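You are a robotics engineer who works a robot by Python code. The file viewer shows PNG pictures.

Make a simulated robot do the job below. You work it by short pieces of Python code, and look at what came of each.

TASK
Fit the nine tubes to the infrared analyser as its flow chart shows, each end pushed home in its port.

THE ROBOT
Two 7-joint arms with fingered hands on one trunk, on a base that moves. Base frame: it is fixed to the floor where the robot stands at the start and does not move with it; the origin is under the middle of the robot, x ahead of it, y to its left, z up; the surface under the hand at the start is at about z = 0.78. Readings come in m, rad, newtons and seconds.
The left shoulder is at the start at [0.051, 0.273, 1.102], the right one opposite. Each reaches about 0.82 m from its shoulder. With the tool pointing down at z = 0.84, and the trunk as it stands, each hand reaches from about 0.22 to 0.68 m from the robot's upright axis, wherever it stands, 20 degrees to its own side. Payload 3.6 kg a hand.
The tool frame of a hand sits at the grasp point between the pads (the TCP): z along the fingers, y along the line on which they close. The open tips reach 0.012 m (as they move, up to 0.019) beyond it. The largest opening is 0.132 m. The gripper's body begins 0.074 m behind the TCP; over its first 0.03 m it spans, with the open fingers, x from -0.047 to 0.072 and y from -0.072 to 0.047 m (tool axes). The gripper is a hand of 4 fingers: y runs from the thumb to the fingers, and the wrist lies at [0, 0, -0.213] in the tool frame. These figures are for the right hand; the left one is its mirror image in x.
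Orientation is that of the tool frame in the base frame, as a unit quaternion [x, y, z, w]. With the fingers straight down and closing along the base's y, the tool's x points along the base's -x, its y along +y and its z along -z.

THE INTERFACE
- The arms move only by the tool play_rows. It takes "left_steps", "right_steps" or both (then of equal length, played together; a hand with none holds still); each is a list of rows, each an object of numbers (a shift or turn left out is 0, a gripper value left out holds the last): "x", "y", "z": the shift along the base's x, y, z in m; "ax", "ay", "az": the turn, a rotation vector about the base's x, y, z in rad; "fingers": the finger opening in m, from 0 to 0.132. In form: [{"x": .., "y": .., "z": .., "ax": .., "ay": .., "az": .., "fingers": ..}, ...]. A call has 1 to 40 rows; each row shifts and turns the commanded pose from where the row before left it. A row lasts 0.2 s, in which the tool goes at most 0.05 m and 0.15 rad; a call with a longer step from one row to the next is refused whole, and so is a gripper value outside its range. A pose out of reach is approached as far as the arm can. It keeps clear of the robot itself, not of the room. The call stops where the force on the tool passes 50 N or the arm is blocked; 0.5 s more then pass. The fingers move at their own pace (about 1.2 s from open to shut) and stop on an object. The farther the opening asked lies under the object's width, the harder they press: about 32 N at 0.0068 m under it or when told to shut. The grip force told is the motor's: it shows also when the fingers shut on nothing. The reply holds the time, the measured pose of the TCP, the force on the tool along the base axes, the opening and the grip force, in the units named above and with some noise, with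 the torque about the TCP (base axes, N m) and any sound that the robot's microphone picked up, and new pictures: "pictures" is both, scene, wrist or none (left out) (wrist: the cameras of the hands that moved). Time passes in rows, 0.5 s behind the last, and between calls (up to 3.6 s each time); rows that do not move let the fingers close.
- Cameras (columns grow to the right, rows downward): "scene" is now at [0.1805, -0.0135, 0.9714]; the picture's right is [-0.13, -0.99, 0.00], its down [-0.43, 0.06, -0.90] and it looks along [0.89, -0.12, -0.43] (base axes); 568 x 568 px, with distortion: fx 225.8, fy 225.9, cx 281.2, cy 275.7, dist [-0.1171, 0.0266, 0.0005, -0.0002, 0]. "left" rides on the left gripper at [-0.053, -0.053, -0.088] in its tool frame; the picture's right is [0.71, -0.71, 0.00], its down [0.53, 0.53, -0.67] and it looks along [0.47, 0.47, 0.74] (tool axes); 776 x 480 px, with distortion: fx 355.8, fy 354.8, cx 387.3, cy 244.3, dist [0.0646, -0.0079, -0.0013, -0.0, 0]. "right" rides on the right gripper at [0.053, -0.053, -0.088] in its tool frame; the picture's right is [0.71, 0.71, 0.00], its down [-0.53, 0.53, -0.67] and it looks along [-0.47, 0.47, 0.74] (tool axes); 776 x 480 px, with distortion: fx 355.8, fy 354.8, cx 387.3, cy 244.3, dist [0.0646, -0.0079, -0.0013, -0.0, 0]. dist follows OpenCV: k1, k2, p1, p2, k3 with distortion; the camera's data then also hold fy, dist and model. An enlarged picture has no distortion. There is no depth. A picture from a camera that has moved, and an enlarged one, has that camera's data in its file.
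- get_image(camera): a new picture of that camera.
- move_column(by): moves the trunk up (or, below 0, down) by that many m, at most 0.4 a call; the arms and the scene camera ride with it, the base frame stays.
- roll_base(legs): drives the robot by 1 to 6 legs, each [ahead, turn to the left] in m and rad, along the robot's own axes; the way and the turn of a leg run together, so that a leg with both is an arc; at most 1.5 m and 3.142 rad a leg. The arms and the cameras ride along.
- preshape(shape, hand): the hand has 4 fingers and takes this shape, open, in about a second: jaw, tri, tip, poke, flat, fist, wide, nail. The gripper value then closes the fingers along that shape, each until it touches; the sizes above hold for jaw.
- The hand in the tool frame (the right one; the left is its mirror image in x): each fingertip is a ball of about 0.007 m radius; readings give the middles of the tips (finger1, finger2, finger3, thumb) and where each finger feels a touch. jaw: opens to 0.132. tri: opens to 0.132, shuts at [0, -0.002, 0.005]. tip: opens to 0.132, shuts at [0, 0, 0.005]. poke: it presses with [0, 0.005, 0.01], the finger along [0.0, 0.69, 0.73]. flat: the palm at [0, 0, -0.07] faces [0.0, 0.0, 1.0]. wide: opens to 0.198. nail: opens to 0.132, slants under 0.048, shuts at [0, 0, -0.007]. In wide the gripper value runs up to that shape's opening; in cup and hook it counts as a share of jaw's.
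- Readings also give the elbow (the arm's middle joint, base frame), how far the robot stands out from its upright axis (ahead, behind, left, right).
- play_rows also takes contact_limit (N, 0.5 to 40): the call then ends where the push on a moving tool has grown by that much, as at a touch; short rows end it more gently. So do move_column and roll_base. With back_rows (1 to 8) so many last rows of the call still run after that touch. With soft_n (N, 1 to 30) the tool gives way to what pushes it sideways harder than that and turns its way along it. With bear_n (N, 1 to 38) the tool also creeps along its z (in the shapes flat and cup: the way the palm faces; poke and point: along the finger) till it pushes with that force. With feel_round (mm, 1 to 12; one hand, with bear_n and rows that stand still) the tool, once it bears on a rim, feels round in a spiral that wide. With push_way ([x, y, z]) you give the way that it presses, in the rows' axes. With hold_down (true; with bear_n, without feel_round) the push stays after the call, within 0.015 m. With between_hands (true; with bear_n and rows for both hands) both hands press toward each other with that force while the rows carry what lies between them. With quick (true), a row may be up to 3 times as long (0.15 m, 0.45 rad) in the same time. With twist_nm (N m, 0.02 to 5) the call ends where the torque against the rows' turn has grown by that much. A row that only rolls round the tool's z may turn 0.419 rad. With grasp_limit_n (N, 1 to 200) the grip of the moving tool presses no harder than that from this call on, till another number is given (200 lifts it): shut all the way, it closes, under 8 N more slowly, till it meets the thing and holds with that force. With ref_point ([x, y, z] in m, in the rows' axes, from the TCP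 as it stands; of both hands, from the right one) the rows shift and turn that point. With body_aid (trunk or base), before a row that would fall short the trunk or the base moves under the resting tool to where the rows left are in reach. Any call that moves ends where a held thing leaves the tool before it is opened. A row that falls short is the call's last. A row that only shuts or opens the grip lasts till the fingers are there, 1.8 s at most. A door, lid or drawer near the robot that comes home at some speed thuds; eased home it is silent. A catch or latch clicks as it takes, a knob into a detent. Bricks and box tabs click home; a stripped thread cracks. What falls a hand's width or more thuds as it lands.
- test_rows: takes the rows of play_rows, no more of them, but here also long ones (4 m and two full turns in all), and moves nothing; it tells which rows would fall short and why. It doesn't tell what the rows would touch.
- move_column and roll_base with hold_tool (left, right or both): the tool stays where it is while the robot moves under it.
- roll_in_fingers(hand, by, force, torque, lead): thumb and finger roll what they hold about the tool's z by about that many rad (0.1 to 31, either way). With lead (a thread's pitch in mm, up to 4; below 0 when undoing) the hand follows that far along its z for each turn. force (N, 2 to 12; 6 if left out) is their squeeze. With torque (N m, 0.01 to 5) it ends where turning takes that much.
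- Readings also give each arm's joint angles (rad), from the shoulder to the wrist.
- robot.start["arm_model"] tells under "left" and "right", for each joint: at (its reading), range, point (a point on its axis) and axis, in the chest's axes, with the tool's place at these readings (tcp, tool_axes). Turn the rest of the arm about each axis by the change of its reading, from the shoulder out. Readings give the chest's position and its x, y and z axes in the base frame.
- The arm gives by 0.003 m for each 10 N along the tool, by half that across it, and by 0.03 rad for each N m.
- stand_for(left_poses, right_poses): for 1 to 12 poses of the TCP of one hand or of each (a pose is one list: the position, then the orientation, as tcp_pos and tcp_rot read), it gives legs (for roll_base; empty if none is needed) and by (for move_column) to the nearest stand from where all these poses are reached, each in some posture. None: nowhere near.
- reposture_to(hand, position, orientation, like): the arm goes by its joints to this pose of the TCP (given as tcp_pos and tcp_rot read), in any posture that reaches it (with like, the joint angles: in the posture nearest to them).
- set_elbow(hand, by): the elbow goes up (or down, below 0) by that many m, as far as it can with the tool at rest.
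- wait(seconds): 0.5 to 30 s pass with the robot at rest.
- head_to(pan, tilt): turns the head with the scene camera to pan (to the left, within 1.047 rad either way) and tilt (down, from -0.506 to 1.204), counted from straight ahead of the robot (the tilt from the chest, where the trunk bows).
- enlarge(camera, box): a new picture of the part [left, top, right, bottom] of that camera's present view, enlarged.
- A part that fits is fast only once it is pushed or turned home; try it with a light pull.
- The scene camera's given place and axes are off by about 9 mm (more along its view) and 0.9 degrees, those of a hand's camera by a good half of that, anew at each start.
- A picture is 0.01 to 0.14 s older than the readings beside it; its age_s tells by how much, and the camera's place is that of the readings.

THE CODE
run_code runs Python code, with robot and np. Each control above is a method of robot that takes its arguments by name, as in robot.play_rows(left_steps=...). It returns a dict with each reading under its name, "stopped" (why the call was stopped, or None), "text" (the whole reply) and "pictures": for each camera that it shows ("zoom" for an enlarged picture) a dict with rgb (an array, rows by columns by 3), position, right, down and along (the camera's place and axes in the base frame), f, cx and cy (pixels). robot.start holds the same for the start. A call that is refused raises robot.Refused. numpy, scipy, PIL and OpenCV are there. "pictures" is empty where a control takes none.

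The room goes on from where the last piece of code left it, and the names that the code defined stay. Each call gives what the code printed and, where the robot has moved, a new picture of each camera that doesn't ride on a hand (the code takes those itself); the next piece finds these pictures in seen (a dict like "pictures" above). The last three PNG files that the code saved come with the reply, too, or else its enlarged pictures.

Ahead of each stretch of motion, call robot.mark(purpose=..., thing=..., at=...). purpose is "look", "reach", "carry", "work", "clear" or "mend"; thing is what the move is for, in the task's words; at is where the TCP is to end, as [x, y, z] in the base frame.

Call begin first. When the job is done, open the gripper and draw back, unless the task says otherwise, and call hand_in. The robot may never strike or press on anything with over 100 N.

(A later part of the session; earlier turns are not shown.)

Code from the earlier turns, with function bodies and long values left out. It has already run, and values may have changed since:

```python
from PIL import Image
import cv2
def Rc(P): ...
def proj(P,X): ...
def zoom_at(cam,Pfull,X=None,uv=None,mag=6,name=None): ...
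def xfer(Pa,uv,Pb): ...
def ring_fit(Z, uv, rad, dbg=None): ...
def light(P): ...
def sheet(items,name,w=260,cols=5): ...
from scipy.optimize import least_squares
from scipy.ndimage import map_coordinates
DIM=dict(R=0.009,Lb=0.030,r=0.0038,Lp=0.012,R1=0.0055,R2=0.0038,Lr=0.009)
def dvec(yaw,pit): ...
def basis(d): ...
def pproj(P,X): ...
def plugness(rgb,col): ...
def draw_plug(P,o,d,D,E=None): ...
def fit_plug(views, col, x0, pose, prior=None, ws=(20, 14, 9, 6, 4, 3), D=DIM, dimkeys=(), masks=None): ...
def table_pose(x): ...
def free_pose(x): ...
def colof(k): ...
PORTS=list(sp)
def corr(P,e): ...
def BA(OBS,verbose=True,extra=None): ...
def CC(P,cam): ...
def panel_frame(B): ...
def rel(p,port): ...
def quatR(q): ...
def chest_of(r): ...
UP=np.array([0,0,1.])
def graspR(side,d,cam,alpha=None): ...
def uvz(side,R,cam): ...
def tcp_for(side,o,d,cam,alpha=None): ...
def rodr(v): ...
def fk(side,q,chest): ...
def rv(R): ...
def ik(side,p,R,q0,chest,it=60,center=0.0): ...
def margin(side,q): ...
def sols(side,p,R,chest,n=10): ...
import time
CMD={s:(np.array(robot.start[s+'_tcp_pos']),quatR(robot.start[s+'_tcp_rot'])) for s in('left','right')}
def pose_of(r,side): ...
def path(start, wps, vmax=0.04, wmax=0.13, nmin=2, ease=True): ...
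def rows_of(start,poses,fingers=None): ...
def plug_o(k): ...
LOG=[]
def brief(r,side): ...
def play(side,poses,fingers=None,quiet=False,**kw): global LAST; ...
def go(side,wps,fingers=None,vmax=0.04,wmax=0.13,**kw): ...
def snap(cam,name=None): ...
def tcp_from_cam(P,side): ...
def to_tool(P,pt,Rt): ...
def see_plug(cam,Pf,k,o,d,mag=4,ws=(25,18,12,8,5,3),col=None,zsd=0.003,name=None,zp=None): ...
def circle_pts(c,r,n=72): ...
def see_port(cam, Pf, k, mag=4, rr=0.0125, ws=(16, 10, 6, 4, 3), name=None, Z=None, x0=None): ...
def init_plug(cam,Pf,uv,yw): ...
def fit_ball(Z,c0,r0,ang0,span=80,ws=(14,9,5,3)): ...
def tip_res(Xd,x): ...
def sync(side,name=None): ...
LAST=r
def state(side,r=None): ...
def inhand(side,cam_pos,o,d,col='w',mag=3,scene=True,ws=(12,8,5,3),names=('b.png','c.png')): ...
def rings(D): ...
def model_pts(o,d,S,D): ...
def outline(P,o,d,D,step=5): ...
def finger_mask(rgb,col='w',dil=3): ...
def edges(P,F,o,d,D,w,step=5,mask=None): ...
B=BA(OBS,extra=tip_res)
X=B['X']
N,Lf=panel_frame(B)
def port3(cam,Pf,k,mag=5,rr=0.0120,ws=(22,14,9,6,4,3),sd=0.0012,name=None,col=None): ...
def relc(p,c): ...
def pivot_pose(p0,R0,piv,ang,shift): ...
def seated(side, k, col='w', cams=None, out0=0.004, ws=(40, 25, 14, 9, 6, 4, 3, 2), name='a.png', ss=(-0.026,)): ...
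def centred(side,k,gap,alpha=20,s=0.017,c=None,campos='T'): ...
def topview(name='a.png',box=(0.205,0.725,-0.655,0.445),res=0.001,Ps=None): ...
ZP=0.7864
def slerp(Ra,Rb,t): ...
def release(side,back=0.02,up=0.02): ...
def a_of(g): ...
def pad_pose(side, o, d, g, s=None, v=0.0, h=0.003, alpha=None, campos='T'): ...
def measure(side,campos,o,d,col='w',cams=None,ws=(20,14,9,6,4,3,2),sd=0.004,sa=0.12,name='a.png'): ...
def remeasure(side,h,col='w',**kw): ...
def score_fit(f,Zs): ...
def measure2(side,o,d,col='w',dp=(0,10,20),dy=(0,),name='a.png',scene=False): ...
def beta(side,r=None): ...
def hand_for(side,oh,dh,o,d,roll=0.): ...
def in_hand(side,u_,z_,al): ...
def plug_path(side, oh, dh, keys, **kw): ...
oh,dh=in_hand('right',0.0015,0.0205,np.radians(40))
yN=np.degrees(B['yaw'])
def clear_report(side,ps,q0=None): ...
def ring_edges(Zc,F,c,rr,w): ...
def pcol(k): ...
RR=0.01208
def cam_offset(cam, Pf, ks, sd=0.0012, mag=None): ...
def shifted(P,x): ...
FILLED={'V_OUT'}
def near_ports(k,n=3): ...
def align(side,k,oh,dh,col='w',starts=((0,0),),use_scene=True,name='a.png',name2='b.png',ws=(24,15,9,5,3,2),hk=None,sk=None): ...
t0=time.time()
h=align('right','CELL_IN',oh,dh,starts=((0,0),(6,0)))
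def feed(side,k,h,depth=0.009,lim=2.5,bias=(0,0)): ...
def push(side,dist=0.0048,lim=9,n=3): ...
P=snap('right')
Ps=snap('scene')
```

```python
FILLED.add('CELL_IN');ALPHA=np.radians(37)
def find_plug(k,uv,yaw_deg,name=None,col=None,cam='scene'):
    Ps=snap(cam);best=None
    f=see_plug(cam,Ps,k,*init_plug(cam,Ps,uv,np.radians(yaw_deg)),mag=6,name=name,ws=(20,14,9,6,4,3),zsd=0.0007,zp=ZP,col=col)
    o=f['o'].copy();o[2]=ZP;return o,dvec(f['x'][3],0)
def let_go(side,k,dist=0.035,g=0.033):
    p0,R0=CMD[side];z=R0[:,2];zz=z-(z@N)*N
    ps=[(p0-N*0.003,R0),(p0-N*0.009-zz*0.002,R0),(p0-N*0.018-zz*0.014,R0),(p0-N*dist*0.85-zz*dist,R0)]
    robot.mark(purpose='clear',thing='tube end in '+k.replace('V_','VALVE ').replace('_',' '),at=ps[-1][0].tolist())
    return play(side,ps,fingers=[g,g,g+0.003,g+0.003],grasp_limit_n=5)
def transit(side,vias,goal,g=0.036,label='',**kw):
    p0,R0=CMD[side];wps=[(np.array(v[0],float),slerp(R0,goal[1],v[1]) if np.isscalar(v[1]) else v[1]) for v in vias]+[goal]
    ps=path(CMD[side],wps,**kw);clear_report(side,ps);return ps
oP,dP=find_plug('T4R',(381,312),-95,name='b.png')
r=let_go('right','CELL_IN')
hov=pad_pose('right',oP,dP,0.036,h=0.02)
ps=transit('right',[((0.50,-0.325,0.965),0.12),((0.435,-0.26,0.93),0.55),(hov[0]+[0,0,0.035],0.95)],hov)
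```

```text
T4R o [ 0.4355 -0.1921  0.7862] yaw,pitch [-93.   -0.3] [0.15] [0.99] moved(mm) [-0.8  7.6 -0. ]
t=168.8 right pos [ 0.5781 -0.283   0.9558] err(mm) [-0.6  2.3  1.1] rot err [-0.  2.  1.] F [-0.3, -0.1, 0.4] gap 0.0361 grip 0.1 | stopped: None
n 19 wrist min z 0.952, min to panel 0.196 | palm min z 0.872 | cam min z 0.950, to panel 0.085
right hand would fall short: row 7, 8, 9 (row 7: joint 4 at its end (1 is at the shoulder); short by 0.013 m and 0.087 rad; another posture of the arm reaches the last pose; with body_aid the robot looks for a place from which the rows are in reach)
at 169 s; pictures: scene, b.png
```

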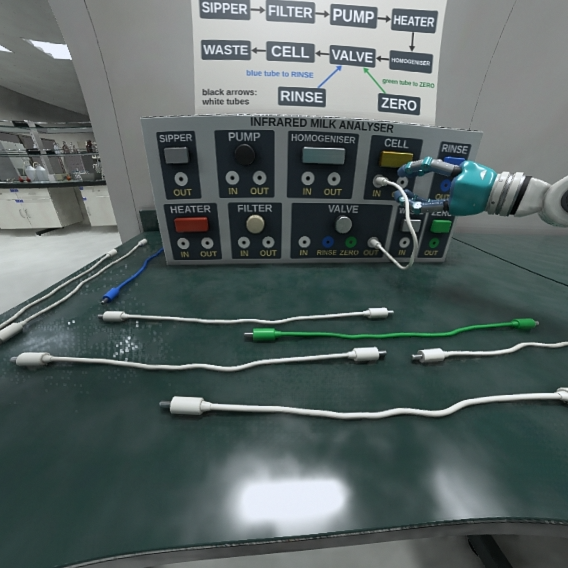

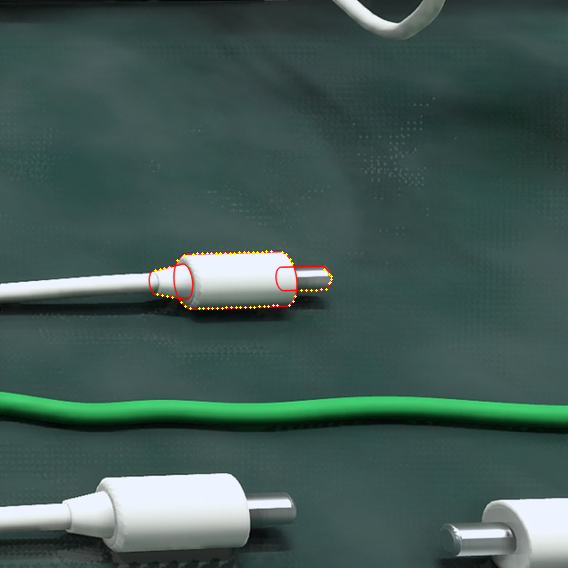

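```python
ps=transit('right',[((0.535,-0.305,0.99),0.14),((0.50,-0.235,0.985),0.5),(hov[0]+[0.012,0,0.075],0.85),(hov[0]+[0,0,0.02],1.0)],hov)
```

```text
n 19 wrist min z 0.952, min to panel 0.196 | palm min z 0.872 | cam min z 0.950, to panel 0.081
every row is in reach
at 169 s; pictures: scene
```

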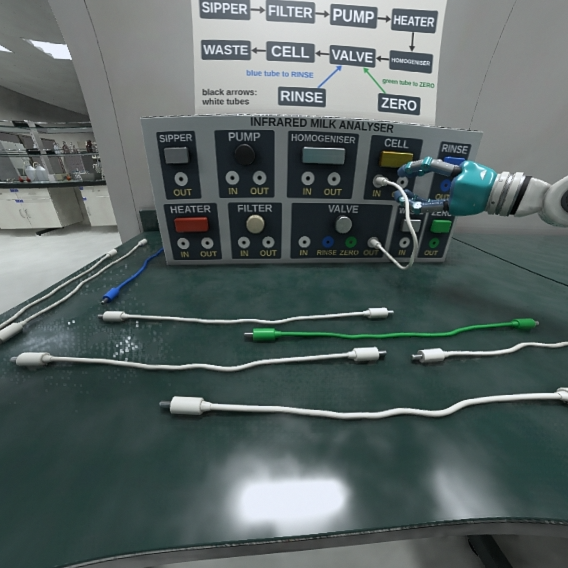

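```python
_edges=edges;PIN_W=1.0
def edges(P,F,o,d,D,w,step=5,mask=None):
    O,E,wt=_edges(P,F,o,d,D,w,step,mask)
    return O,E,(wt*np.where(O[:,0]==1,PIN_W,1.0) if len(O) else wt)
def look_plug(side,o,d,col='w',name='c.png',ws=(22,14,9,6,4,3)):
    global PIN_W
    P=snap(side);pt,Rt=tcp_from_cam(P,side);pr=pose_of(LAST,side)[0];xo=0.5*(pt-pr) if np.linalg.norm(pt-pr)<0.006 else np.zeros(3)
    Z=zoom_at(side,P,uv=proj(shifted(CC(P,side),xo),o-0.012*d),mag=3);Zc=shifted(CC(Z,side),xo);yw=np.arctan2(d[1],d[0]);PIN_W=0.15
    try: f=fit_plug([Zc],col,np.r_[o,yw,0],free_pose,prior=lambda x:np.array([(x[2]-ZP)/0.0002,x[4]/0.003,(x[3]-yw)/0.2]),ws=ws,masks=[finger_mask(Z['rgb'],col,3)])
    finally: PIN_W=1.0
    print('  plug',f['o'],'yaw %.1f'%np.degrees(f['x'][3]),len(f['Es'][0][0]),f['med'],f['inl'],'vs expected mm',((f['o']-o)*1000).round(1),'| hand err',((pt-xo-CMD[side][0])*1000).round(1))
    if name: Image.fromarray(draw_plug(Zc,f['o'],f['d'],DIM,f['Es'][0][1])).save(name)
    CMD[side]=(pt-xo,Rt);o=f['o'].copy();o[2]=0.5*(o[2]+ZP);return o,dvec(f['x'][3],0),f
def grip(side,o,d,s=0.0225,hf=-0.0005,N_=5):
    h0=(CMD[side][0]-pad_pose(side,o,d,0.036,s,0,0)[0])[2]
    W=([(0.036,0.036,0.5*(h0+0.006))] if h0>0.013 else [])+[(0.035,0.035,0.0065),(0.031,0.031,0.0035),(0.027,0.027,0.0018),(0.022,0.022,0.0008+hf),(0.018,0.019,0.0003+hf),(0.0,0.017,hf)]
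    ps=[pad_pose(side,o,d,gp,s,0,h_) for g,gp,h_ in W];ps.append(ps[-1]);fs=[w[0] for w in W]+[0.0];fs=[None if abs(f_-0.036)<0.0015 else f_ for f_ in fs]
    r=play(side,ps,fingers=fs,grasp_limit_n=N_);beta(side)
    P=snap(side);Z=zoom_at(side,P,uv=(388,255),mag=3);im=Z['rgb'][:,138:638];Ps=snap('scene');uv=proj(CC(Ps,'scene'),o-0.015*d+0.01*UP)
    if 0<uv[0]<568 and 0<uv[1]<568: im=np.hstack([im,zoom_at('scene',Ps,uv=uv,mag=6)['rgb'][43:524]])
    Image.fromarray(im).save('b.png');return r
robot.mark(purpose='reach',thing='white tube, end for WASTE IN',at=pad_pose('right',oP,dP,0.017,h=0)[0].tolist())
r=play('right',ps,fingers=0.036);print(r['right_joint angles'])
oP,dP,f=look_plug('right',oP,dP)
if f['inl'][0]>0.75 and not r['stopped']: r=grip('right',oP,dP)
```

```text
t=175.1 right pos [ 0.4364 -0.1748  0.8245] err(mm) [0.1 2.3 0.3] rot err [-3. -0. -0.] F [0.8, 0.4, 0.2] gap 0.0361 grip 0.0 | stopped: None
[1.733, 0.314, -1.857, 1.422, 1.646, -1.932, -0.92]
  plug [ 0.4357 -0.1925  0.7864] yaw -93.0 132 [0.07] [1.0] vs expected mm [ 0.2 -0.3 -0. ] | hand err [0.  2.  0.4]
t=181.6 right pos [ 0.4364 -0.1733  0.7994] err(mm) [-0.3  0.1  1.1] rot err [-1. -3. -2.] F [0.2, -1.7, 6.6] gap 0.0264 grip 4.6 | stopped: None
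    right_touch: [-, [-0.0039, 0.0128, 0.0036], [-0.0133, 0.0042, 0.004], -]
[(1, 'tip u,z', np.float64(-11.3), np.float64(3.2), 'touch', np.float64(-11.8), np.float64(3.6)), (2, 'tip u,z', np.float64(-11.0), np.float64(3.5), 'touch', np.float64(-12.4), np.float64(4.0))]
at 184 s; pictures: scene, c.png, b.png
```

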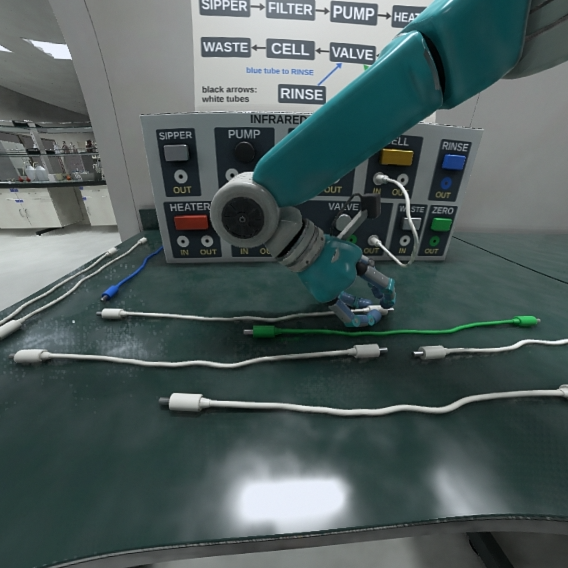

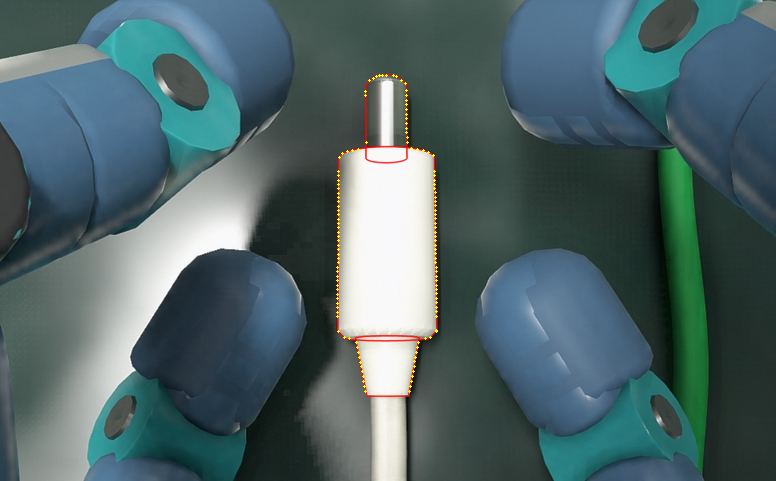

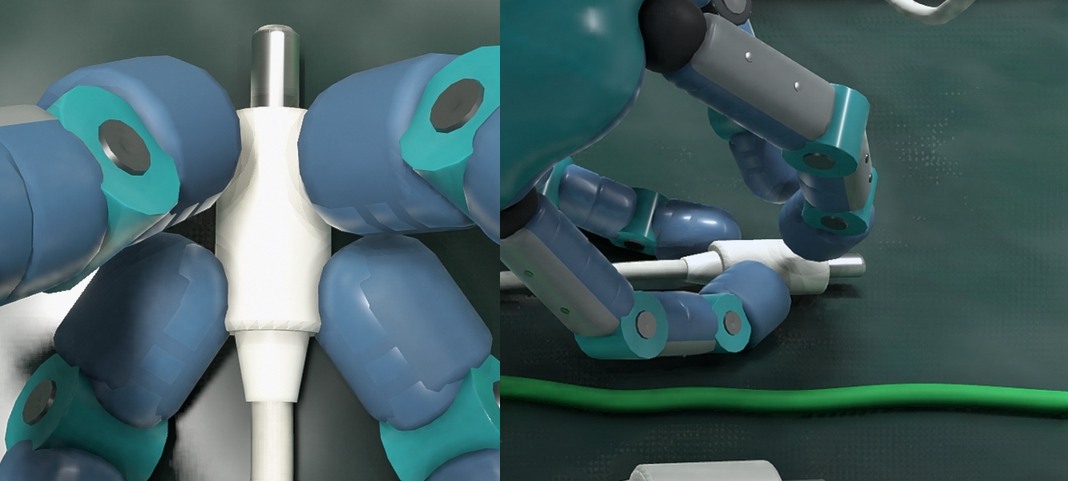

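```python
def held_guess(side,al=None):
    al=ALPHA if al is None else al
    return in_hand(side,-0.0118+0.022*np.sin(al)-0.0007*np.cos(al),0.004+0.022*np.cos(al)+0.0007*np.sin(al),al)
def lbl(k): return k.replace('V_','VALVE ').replace('_',' ').replace('HOM','HOMOGENISER').replace('FIL ','FILTER ').replace('HEAT ','HEATER ').replace('SIP ','SIPPER ')
oh,dh=held_guess('right');p0,R0=CMD['right'];o0=p0+R0@oh;y0=np.degrees(np.arctan2(dP[1],dP[0]))
pit=6;dT=dvec(B['yaw'],np.radians(pit));oT=X['WASTE_IN']-0.022*N-0.012*dT
keys=[(o0,y0,0,0),(o0+[0,-0.002,0.018],y0,2,0),(np.array([0.443,-0.265,0.832]),-72,6,0),(np.array([0.48,-0.335,0.835]),-35,6,0),(oT-0.045*N+[0,-0.006,0.002],-10,pit,0),(oT,yN,pit,0)]
ps=plug_path('right',oh,dh,keys,vmax=0.033,wmax=0.13);clear_report('right',ps)
```

```text
n 15 wrist min z 0.937, min to panel 0.196 | palm min z 0.860 | cam min z 0.940, to panel 0.094
every row is in reach
at 186 s; pictures: scene
```

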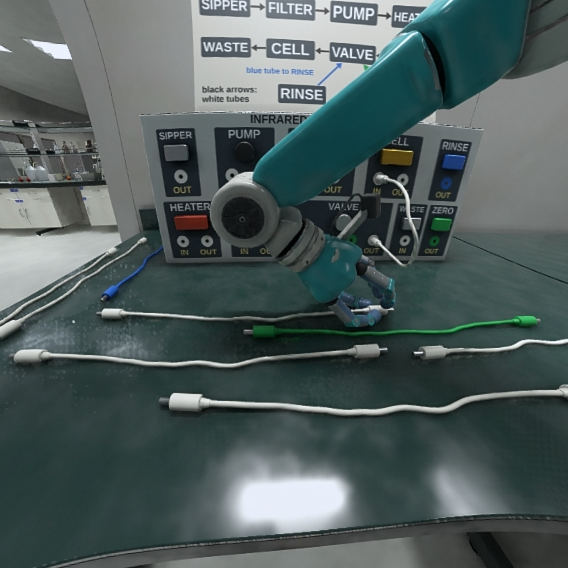

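```python
robot.mark(purpose='carry',thing='white tube, end for WASTE IN',at=ps[-1][0].tolist())
r=play('right',ps,grasp_limit_n=8);state('right');beta('right')
P=snap('right','c.png')
h=align('right','WASTE_IN',oh,dh,starts=((0,0),(10,0)),hk=['WASTE_IN','ZERO_OUT'],sk=['V_ZERO','V_RINSE'])
```

```text
t=190.4 right pos [ 0.5675 -0.3335  0.8384] err(mm) [-0.4  0.5 -0.3] rot err [2. 1. 1.] F [-0.9, -0.7, -0.1] gap 0.0145 grip 7.5 | stopped: None
    right_touch: [-, [-0.0038, 0.0131, 0.0061], [-0.013, 0.0033, 0.006], -]
right_ft_force: [-0.9, -0.7, -0.1]
right_torque: [0.01, 0.03, 0.03]
right_finger_gap: 0.0145
right_gripper_force: 7.5
right_fingertips: [[0.0045, 0.0004, 0.001], [-0.0003, 0.0146, 0.0044], [-0.0142, 0.0005, 0.0052], [-0.0001, -0.0081, 0.0018]]
right_touch: [-, [-0.0038, 0.0131, 0.0061], [-0.013, 0.0033, 0.006], -]
[(1, 'tip u,z', np.float64(-10.5), np.float64(4.4), 'touch', np.float64(-12.0), np.float64(6.1)), (2, 'tip u,z', np.float64(-10.4), np.float64(5.2), 'touch', np.float64(-11.5), np.float64(6.0))]
  right panel seen off (out,left,up) [-0.47  0.01  0.46] inliers {'WASTE_IN': 111, 'ZERO_OUT': 113}
  scene panel seen off (out,left,up) [ 0.  -0.1  0. ] inliers {'V_ZERO': 120, 'V_RINSE': 120}
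  starts [(96, [-6.9, 11.1]), (96, [-6.9, 11.1])]
  plug yaw,pitch to port [-3.4 11.1] n [86, 49, 6] [0.58, 0.37, 1.24] [0.91, 0.98, 0.67] | in hand [ 1.1 -1.5 24. ] alpha 42.2 yaw -3.2 s 23.5 n 3.9
  TIP (out,left,up) mm [20.42 -1.78  1.2 ]
at 190 s; pictures: scene, c.png, a.png, b.png
```

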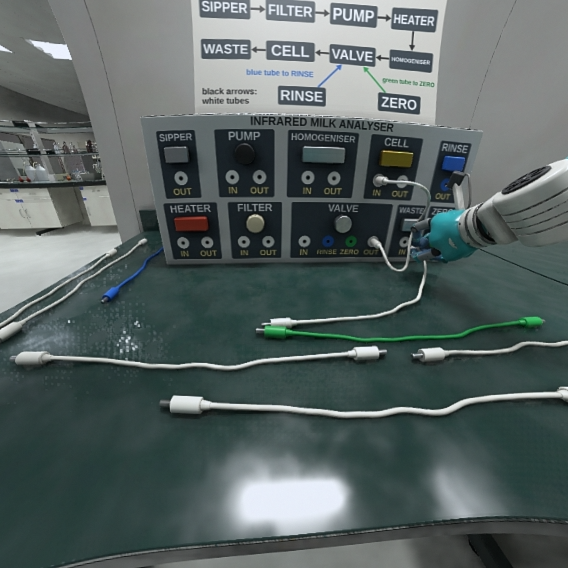

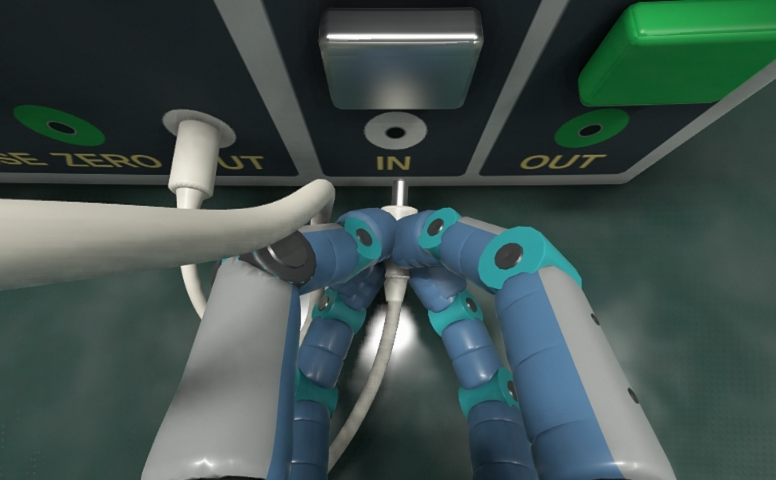

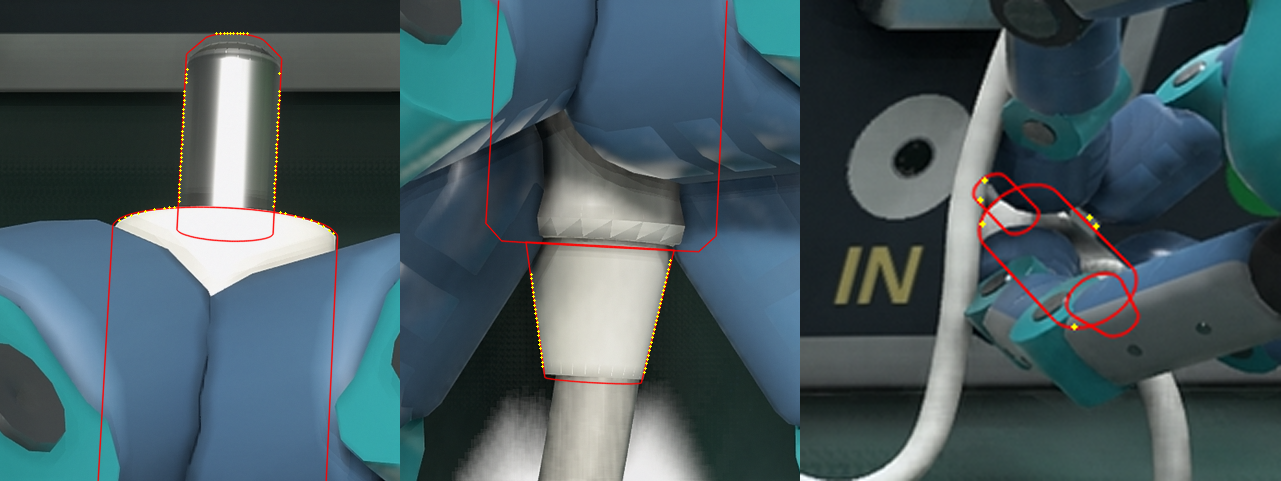

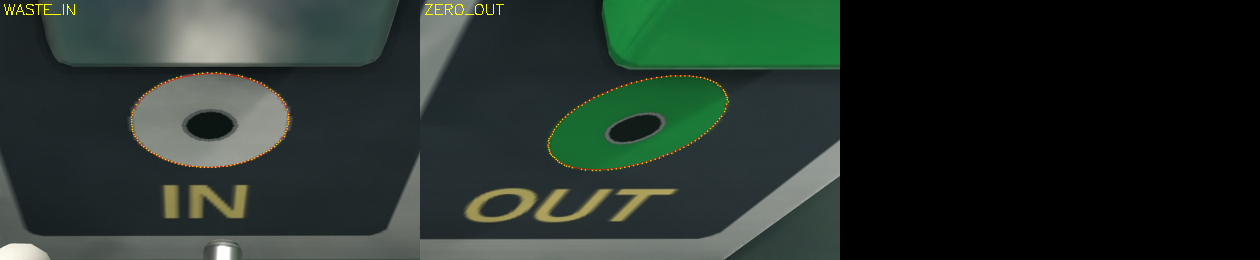

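```python
def level_in(side,k,h,depth0,depth1=0.0095,alpha_end=26,keep=0.3,lim=4):
    # pin tip is depth0 inside the hole: bring the pinch onto the axis while the hand pitches flatter
    p0,R0=CMD[side];u,v,z=uvz(side,R0,'T');piv=p0-0.011*u+0.005*z;d=R0@h['dh'];tip=p0+R0@h['oh']+0.012*d;L=(tip-piv)@d
    lat=(d-(d@N)*N)*L*(1-keep);a0=np.arcsin(np.clip(-(z@np.cross(N,v)),-1,1));da=max(0,a0-np.radians(alpha_end));ps=[]
    for a,b in((0.3,0.12),(0.65,0.35),(0.9,0.65),(1,1)):
        Q=rodr(-v*da*a);ps.append((piv+lat*a+N*((depth1-depth0)-L*(1-d@N)*(1-keep**2))*b+Q@(p0-piv),Q@R0))
    print('  level: lateral',(lat*1000).round(1),'pitch by',np.degrees(da).round(1));return play(side,ps,contact_limit=lim)
def peek(side,k):
    P=snap(side);Z=zoom_at(side,P,uv=(388,235),mag=2.6);Ps=snap('scene');Zs=zoom_at('scene',Ps,uv=proj(CC(Ps,'scene'),X[k]-0.02*N),mag=6)
    Image.fromarray(np.hstack([Z['rgb'],Zs['rgb'][43:524]])).save('b.png')
r=feed('right','WASTE_IN',h,depth=0.004,bias=(0,-0.0003));peek('right','WASTE_IN')
```

```text
t=192.4 right pos [ 0.5868 -0.3337  0.8371] err(mm) [-5.4 -0.4 -1.1] rot err [0. 1. 2.] F [-0.9, -0.3, -1.0] gap 0.0142 grip 8.0 | stopped: stopped in row 6 (right hand): the force on the tool changed by as much as was asked; the commanded pose now lies on the row's line, as far along as the tool got
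    right_touch: [-, [-0.0027, 0.0134, 0.0065], [-0.0126, 0.0031, 0.0066], -]
  pin depth by travel: -1.1 mm
at 192 s; pictures: scene, b.png
```

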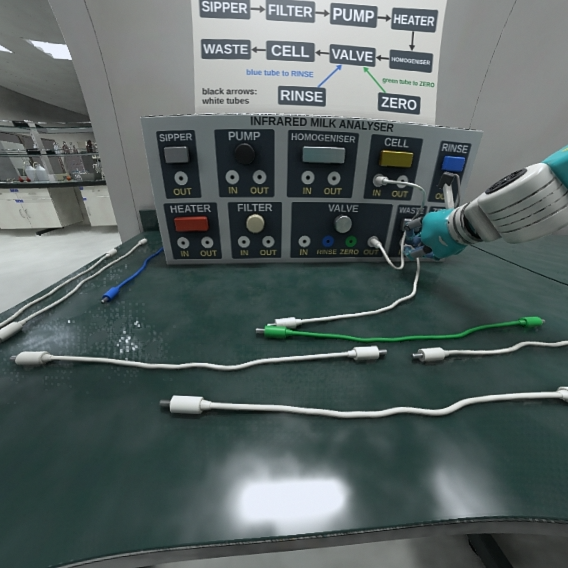

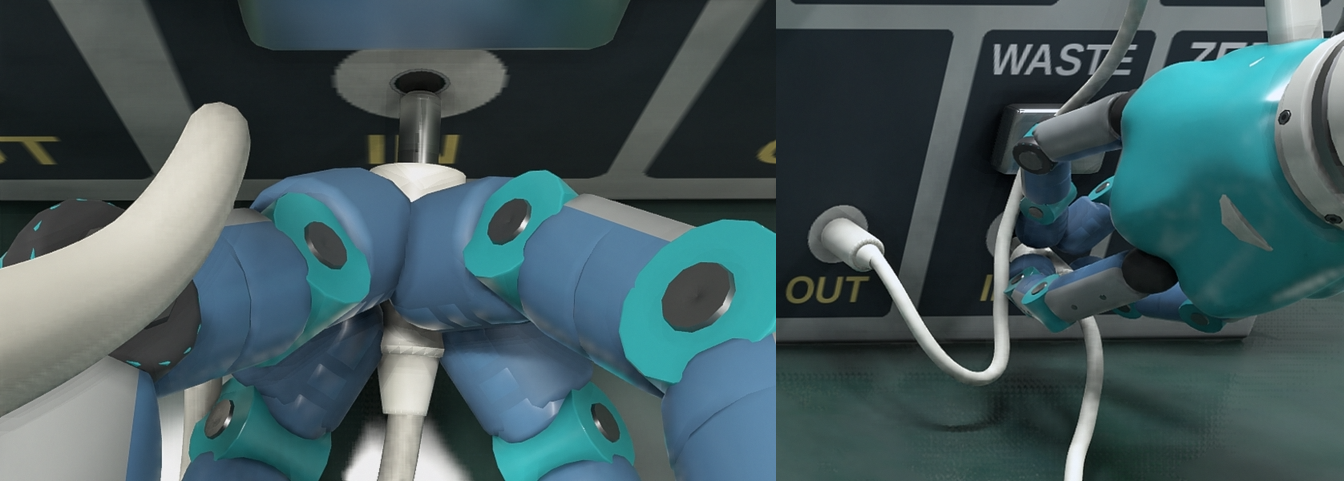

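```python
h=align('right','WASTE_IN',h['oh'],h['dh'],starts=((0,0),(-6,0)),hk=['WASTE_IN','ZERO_OUT'],sk=['V_ZERO','V_RINSE'],use_scene=False,ws=(14,9,5,3,2))
```

```text
right panel seen off (out,left,up) [-0.14  0.52 -0.81] inliers {'WASTE_IN': 71, 'ZERO_OUT': 90}
  scene panel seen off (out,left,up) [ 0.03 -0.15 -0.01] inliers {'V_ZERO': 120, 'V_RINSE': 120}
  starts [(97, [-7.1, 9.5]), (97, [-7.1, 9.5])]
  plug yaw,pitch to port [-3.6  9.5] n [86, 49] [0.35, 0.34] [0.98, 1.0] | in hand [ 0.5 -1.6 24.5] alpha 40.6 yaw -3.4 s 23.6 n 4.1
  TIP (out,left,up) mm [ 0.55 -0.35 -2.3 ]
at 192 s; pictures: a.png, b.png
```

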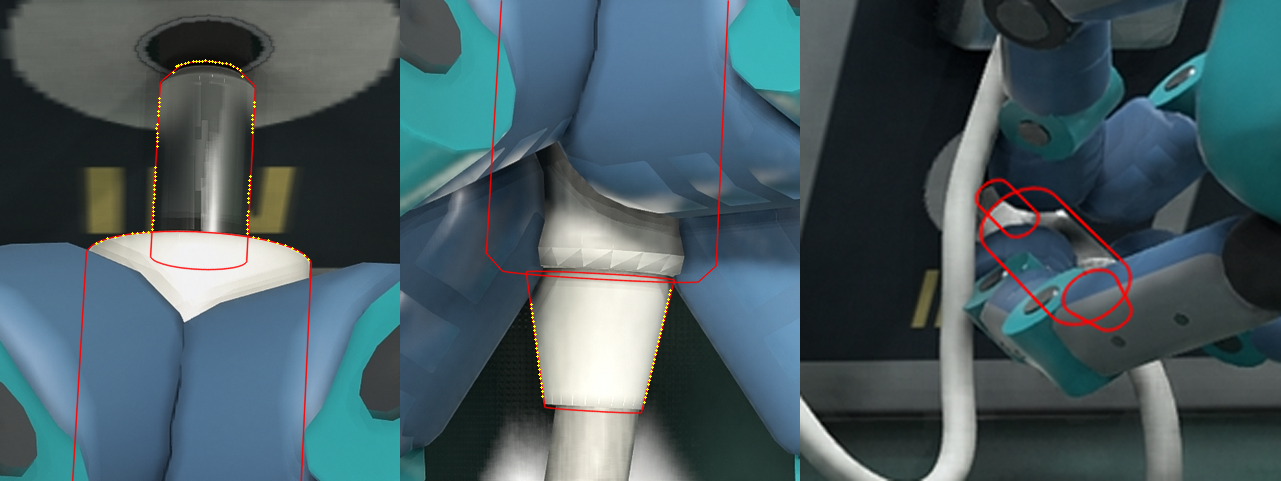

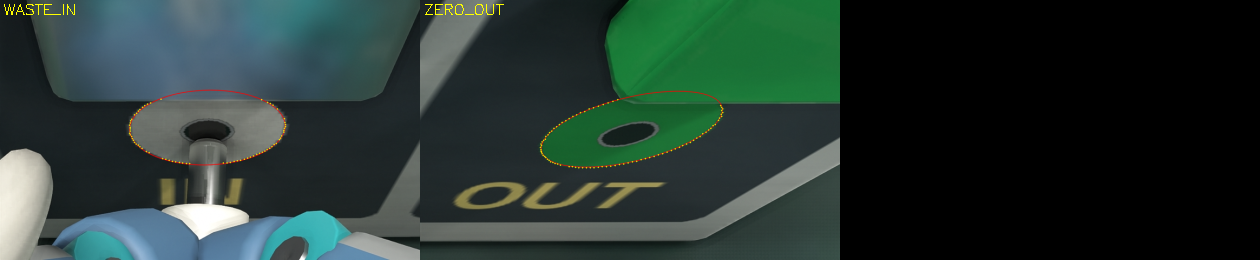

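```python
p0,R0=CMD['right'];dl=X['WASTE_IN']-h['tip'];ax=dl@N;lat=dl-ax*N
ps=[(p0+lat*0.7-N*0.0005,R0),(p0+lat-N*0.0003,R0),(p0+lat+N*(ax+0.0015),R0),(p0+lat+N*(ax+0.004),R0)]
r=play('right',ps,contact_limit=2.5)
if not r['stopped']:
    r=level_in('right','WASTE_IN',h,0.004);beta('right')
peek('right','WASTE_IN')
```

```text
t=193.5 right pos [ 0.5916 -0.3316  0.8395] err(mm) [-0.6  1.6 -0.2] rot err [0. 1. 4.] F [-1.2, -0.8, 0.3] gap 0.0142 grip 6.9 | stopped: None
    right_touch: [-, [-0.0024, 0.0133, 0.0059], [-0.0119, 0.002, 0.0063], -]
  level: lateral [-0.1 -1.5  4. ] pitch by 5.1
t=194.7 right pos [ 0.5957 -0.3337  0.8429] err(mm) [-0.4  1.2 -0.8] rot err [-2.  1.  5.] F [-3.9, 0.4, 0.0] gap 0.0142 grip 8.3 | stopped: None
    right_touch: [-, [-0.0032, 0.0131, 0.0071], [-0.0117, 0.0043, 0.0066], -]
[(1, 'tip u,z', np.float64(-10.5), np.float64(4.4), 'touch', np.float64(-11.5), np.float64(7.1)), (2, 'tip u,z', np.float64(-10.4), np.float64(5.2), 'touch', np.float64(-11.3), np.float64(6.6))]
at 195 s; pictures: scene, b.png
```

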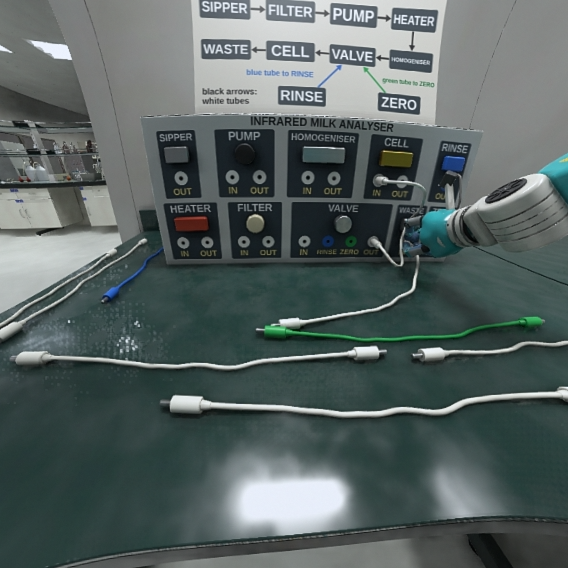

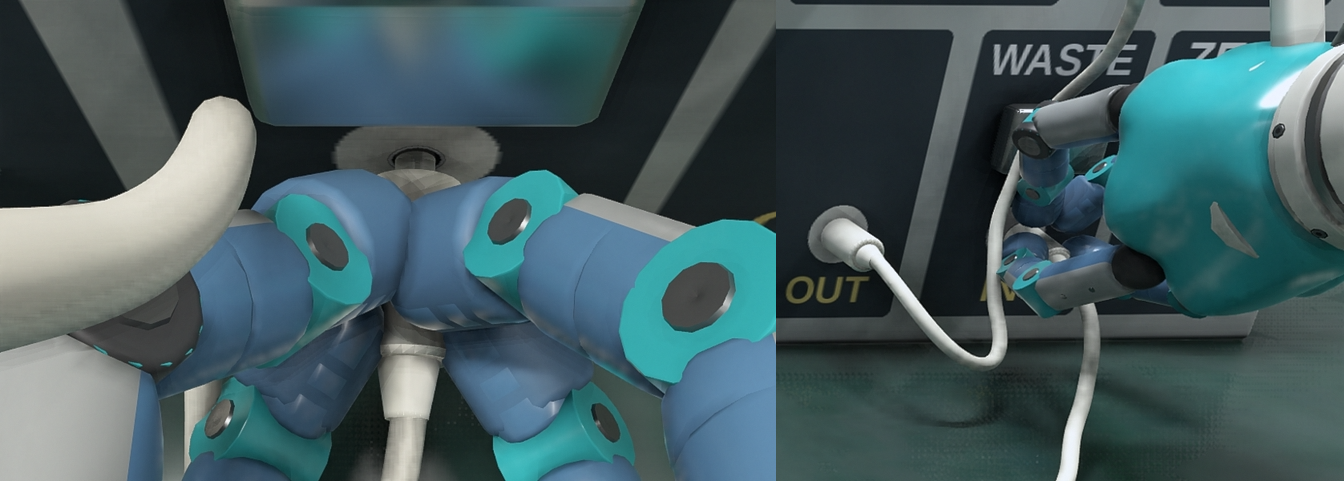

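```python
ok=push('right',0.0055,lim=10);beta('right');peek('right','WASTE_IN');topview('a.png')
```

```text
t=195.7 right pos [ 0.5989 -0.3347  0.8435] err(mm) [-2.6  0.5 -0.2] rot err [-2.  1.  5.] F [-8.3, -0.2, 1.7] gap 0.0141 grip 8.0 | stopped: None
    right_touch: [-, [-0.0043, 0.0142, 0.0069], [-0.0119, 0.0036, 0.0084], -]
  no snap
[(1, 'tip u,z', np.float64(-10.5), np.float64(4.4), 'touch', np.float64(-13.1), np.float64(6.9)), (2, 'tip u,z', np.float64(-10.4), np.float64(5.2), 'touch', np.float64(-11.0), np.float64(8.4))]
at 196 s; pictures: scene, b.png, a.png
```

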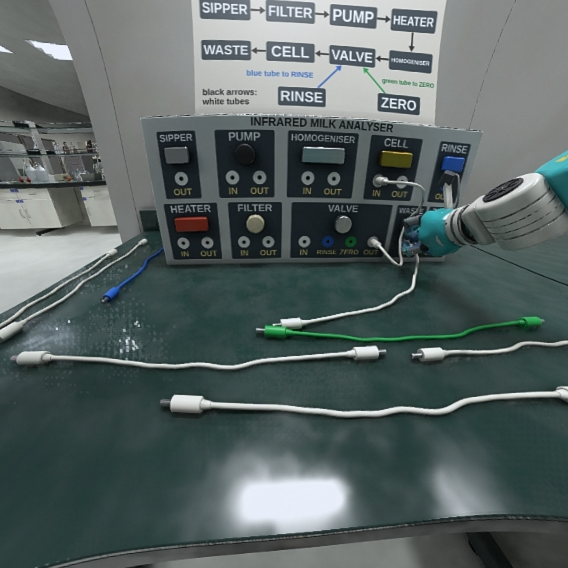

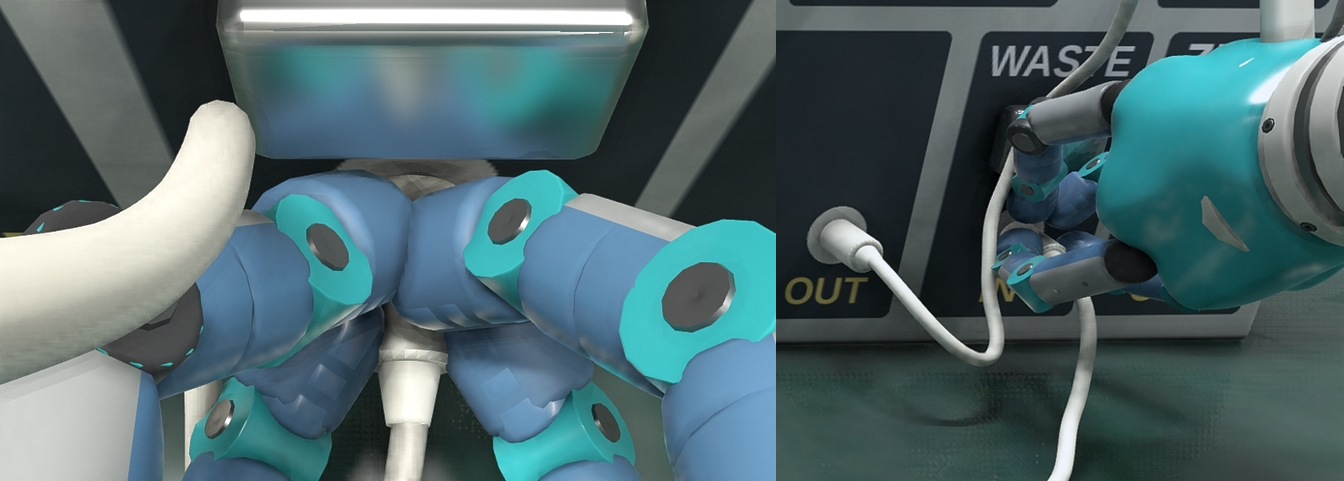

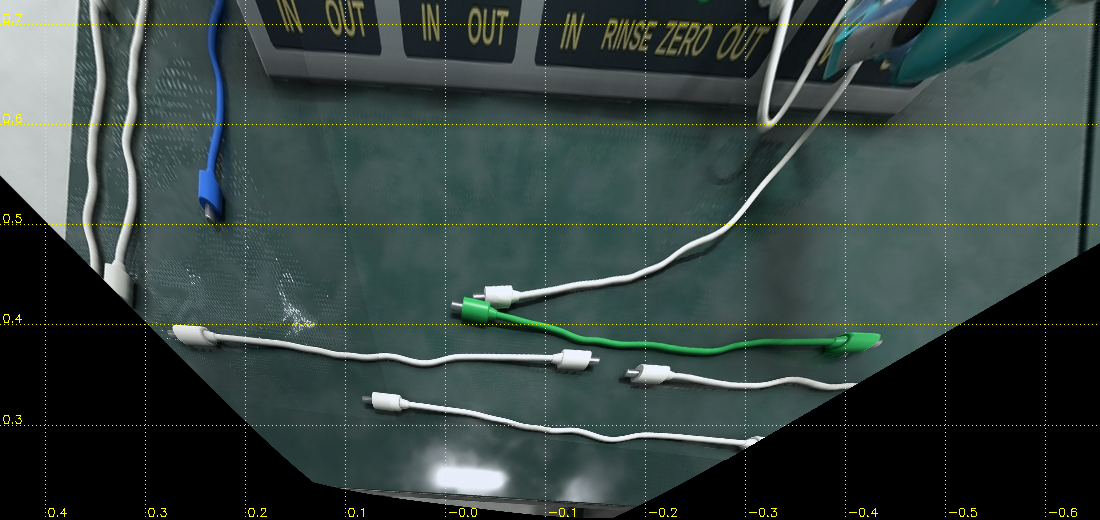

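```python
def seated(side,k,col='w',out0=0.002,ws=(24,14,9,6,4,3,2),name='a.png',ss=(-0.002,-0.026),hk=None):
    global PIN_W
    Pf=snap(side);xo,_=cam_offset(side,Pf,hk or near_ports(k,3)[1:]);c0=X[k];Zs=[];Ms=[]
    for s_ in ss:
        Z=zoom_at(side,Pf,uv=proj(shifted(CC(Pf,side),xo),c0+(s_-out0)*N),mag=6);Zs.append(shifted(CC(Z,side),xo));Ms.append(finger_mask(Z['rgb'],col,4))
    def pose(x): d=dvec(B['yaw']+x[1],x[2]);return c0+x[3]*Lf+x[4]*UP-x[0]*d,d
    PIN_W=0.0
    try: f=fit_plug(Zs,col,np.array([out0,0,0,0,0]),pose,prior=lambda x:np.array([(x[0]-out0)/0.005,x[1]/0.08,x[2]/0.08,x[3]/0.0003,x[4]/0.0003]),ws=ws,masks=Ms)
    finally: PIN_W=1.0
    x=f['x'];print(k,'gap to panel mm',round(x[0]*1000,2),'yaw,pitch',np.degrees(x[1:3]).round(1),'off',(x[3:]*1000).round(1),'n',[len(e[0]) for e in f['Es']],f['med'],f['inl'])
    if name: Image.fromarray(np.hstack([draw_plug(Z,f['o'],f['d'],DIM,E[1])[:,138:638] for Z,E in zip(Zs,f['Es'])])).save(name)
    pt,Rt=tcp_from_cam(Pf,side);f['pt']=pt-xo;f['Rt']=Rt;return f
s_=seated('right','WASTE_IN',hk=['ZERO_OUT','V_ZERO'])
print([l.get('heard') for l in LOG[-4:]])
```

```text
right panel seen off (out,left,up) [-0.35 -0.76  0.26] inliers {'ZERO_OUT': 35, 'V_ZERO': 114}
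WASTE_IN gap to panel mm 1.78 yaw,pitch [-1.8  4.1] off [0.2 0. ] n [9, 53] [0.09, 0.32] [1.0, 0.98]
[None, None, None, None]
at 196 s; pictures: a.png
```

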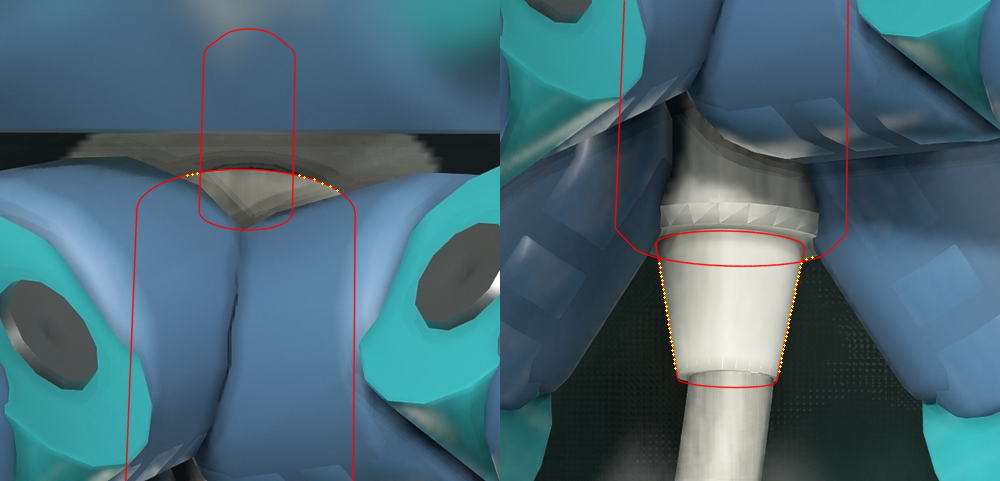

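```python
ok=push('right',0.003,lim=8,n=2);beta('right');peek('right','WASTE_IN')
```

```text
t=196.5 right pos [ 0.6002 -0.3349  0.8446] err(mm) [-4.3  0.5  0.9] rot err [-3.  4.  4.] F [-11.2, -2.3, 3.1] gap 0.0141 grip 7.7 | stopped: None
    right_touch: [-, [-0.0025, 0.0146, 0.0072], [-0.0117, 0.0035, 0.0093], -]
    heard: snap
  SNAP
[(1, 'tip u,z', np.float64(-10.5), np.float64(4.4), 'touch', np.float64(-12.1), np.float64(7.2)), (2, 'tip u,z', np.float64(-10.4), np.float64(5.2), 'touch', np.float64(-10.7), np.float64(9.3))]
at 197 s; pictures: scene, b.png
```

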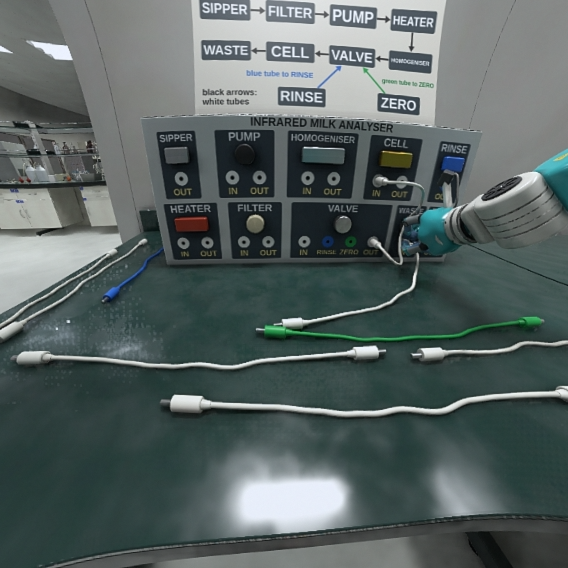

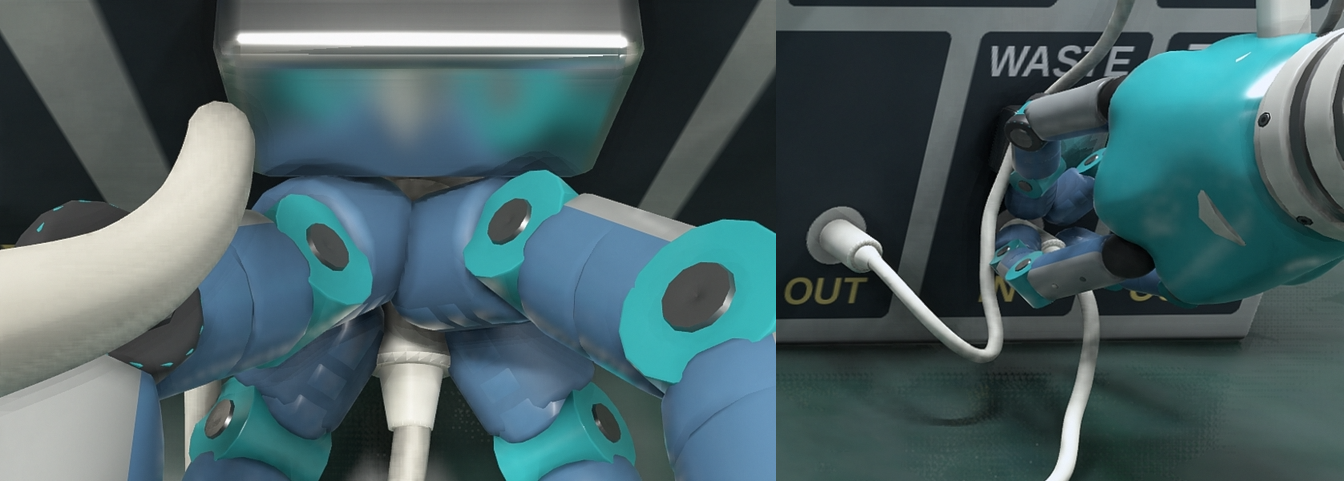

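```python
FILLED.add('WASTE_IN')
def let_go(side,k,dist=0.035,g=0.033,back=0.85):
    p0,R0=CMD[side];z=R0[:,2];zz=z-(z@N)*N;F=-np.array(LAST[side+'_ft_force'])@N;p0=p0-N*max(0,F)/2600
    ps=[(p0,R0),(p0-N*0.003,R0),(p0-N*0.010-zz*0.002,R0),(p0-N*0.020-zz*0.014,R0),(p0-N*dist*back-zz*dist,R0)]
    robot.mark(purpose='clear',thing='tube end in '+lbl(k),at=ps[-1][0].tolist())
    return play(side,ps,fingers=[None,g,g,g+0.003,g+0.003])
r=let_go('right','WASTE_IN',dist=0.05,back=1.1)
oP,dP=find_plug('T4L',(292,322.5),88,name='c.png')
s_=seated('right','WASTE_IN',hk=['ZERO_OUT','V_ZERO'],out0=0.0)
```

```text
t=198.3 right pos [ 0.5452 -0.332   0.865 ] err(mm) [-0.2 -0.3 -0.6] rot err [-1. -2.  5.] F [0.4, -0.7, -0.9] gap 0.0395 grip 1.0 | stopped: None
T4L o [ 0.4237 -0.0412  0.7868] yaw,pitch [91.7 -0.1] [0.16] [0.97] moved(mm) [-4.7 -0.6  0.5]
  right panel seen off (out,left,up) [0.18 0.14 0.58] inliers {'ZERO_OUT': 119, 'V_ZERO': 111}
WASTE_IN gap to panel mm 0.48 yaw,pitch [-0.   0.3] off [-0.1  0.2] n [126, 141] [0.1, 0.12] [0.99, 1.0]
at 198 s; pictures: scene, c.png, a.png
```

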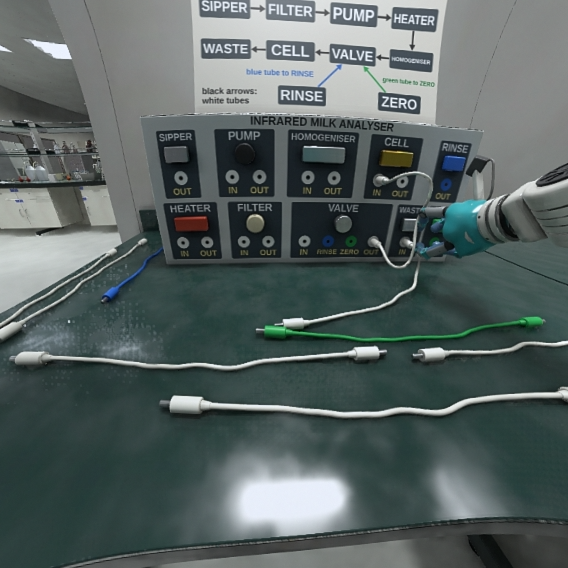

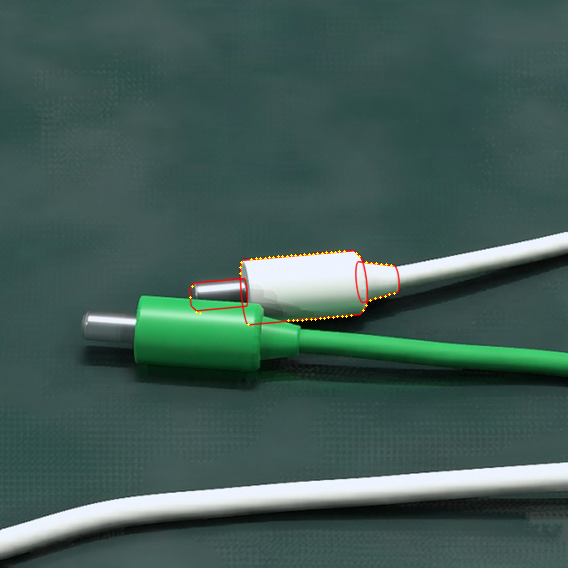

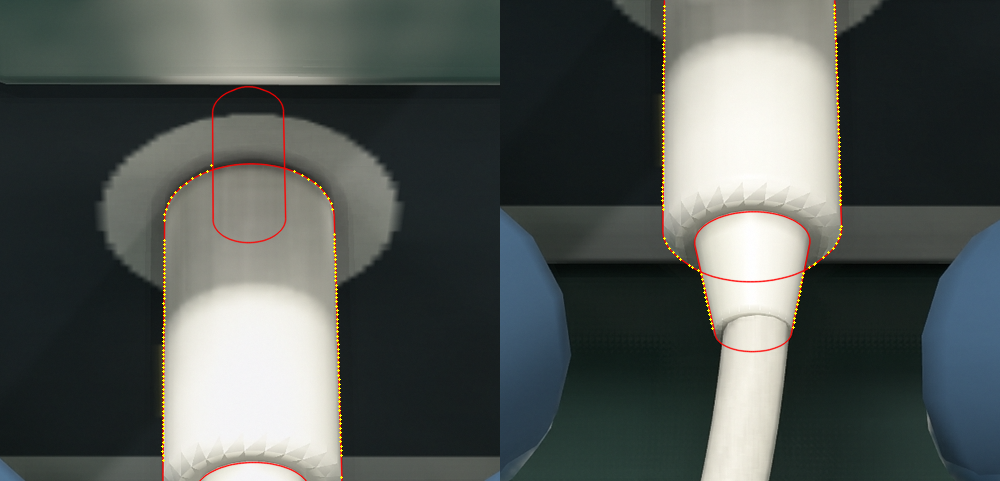

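```python
P=snap('right','a.png');Ps=snap('scene');Zs=zoom_at('scene',Ps,uv=(425,220),mag=4,name='b.png');state('right')
```

```text
right_ft_force: [0.4, -0.7, -0.9]
right_torque: [-0.01, -0.02, 0.0]
right_finger_gap: 0.0395
right_gripper_force: 1.0
right_fingertips: [[0.0235, 0.0003, 0.0057], [0.0004, 0.0248, 0.0053], [-0.0291, -0.0004, 0.0047], [0.0005, -0.0262, 0.0049]]
at 198 s; pictures: a.png, b.png
```

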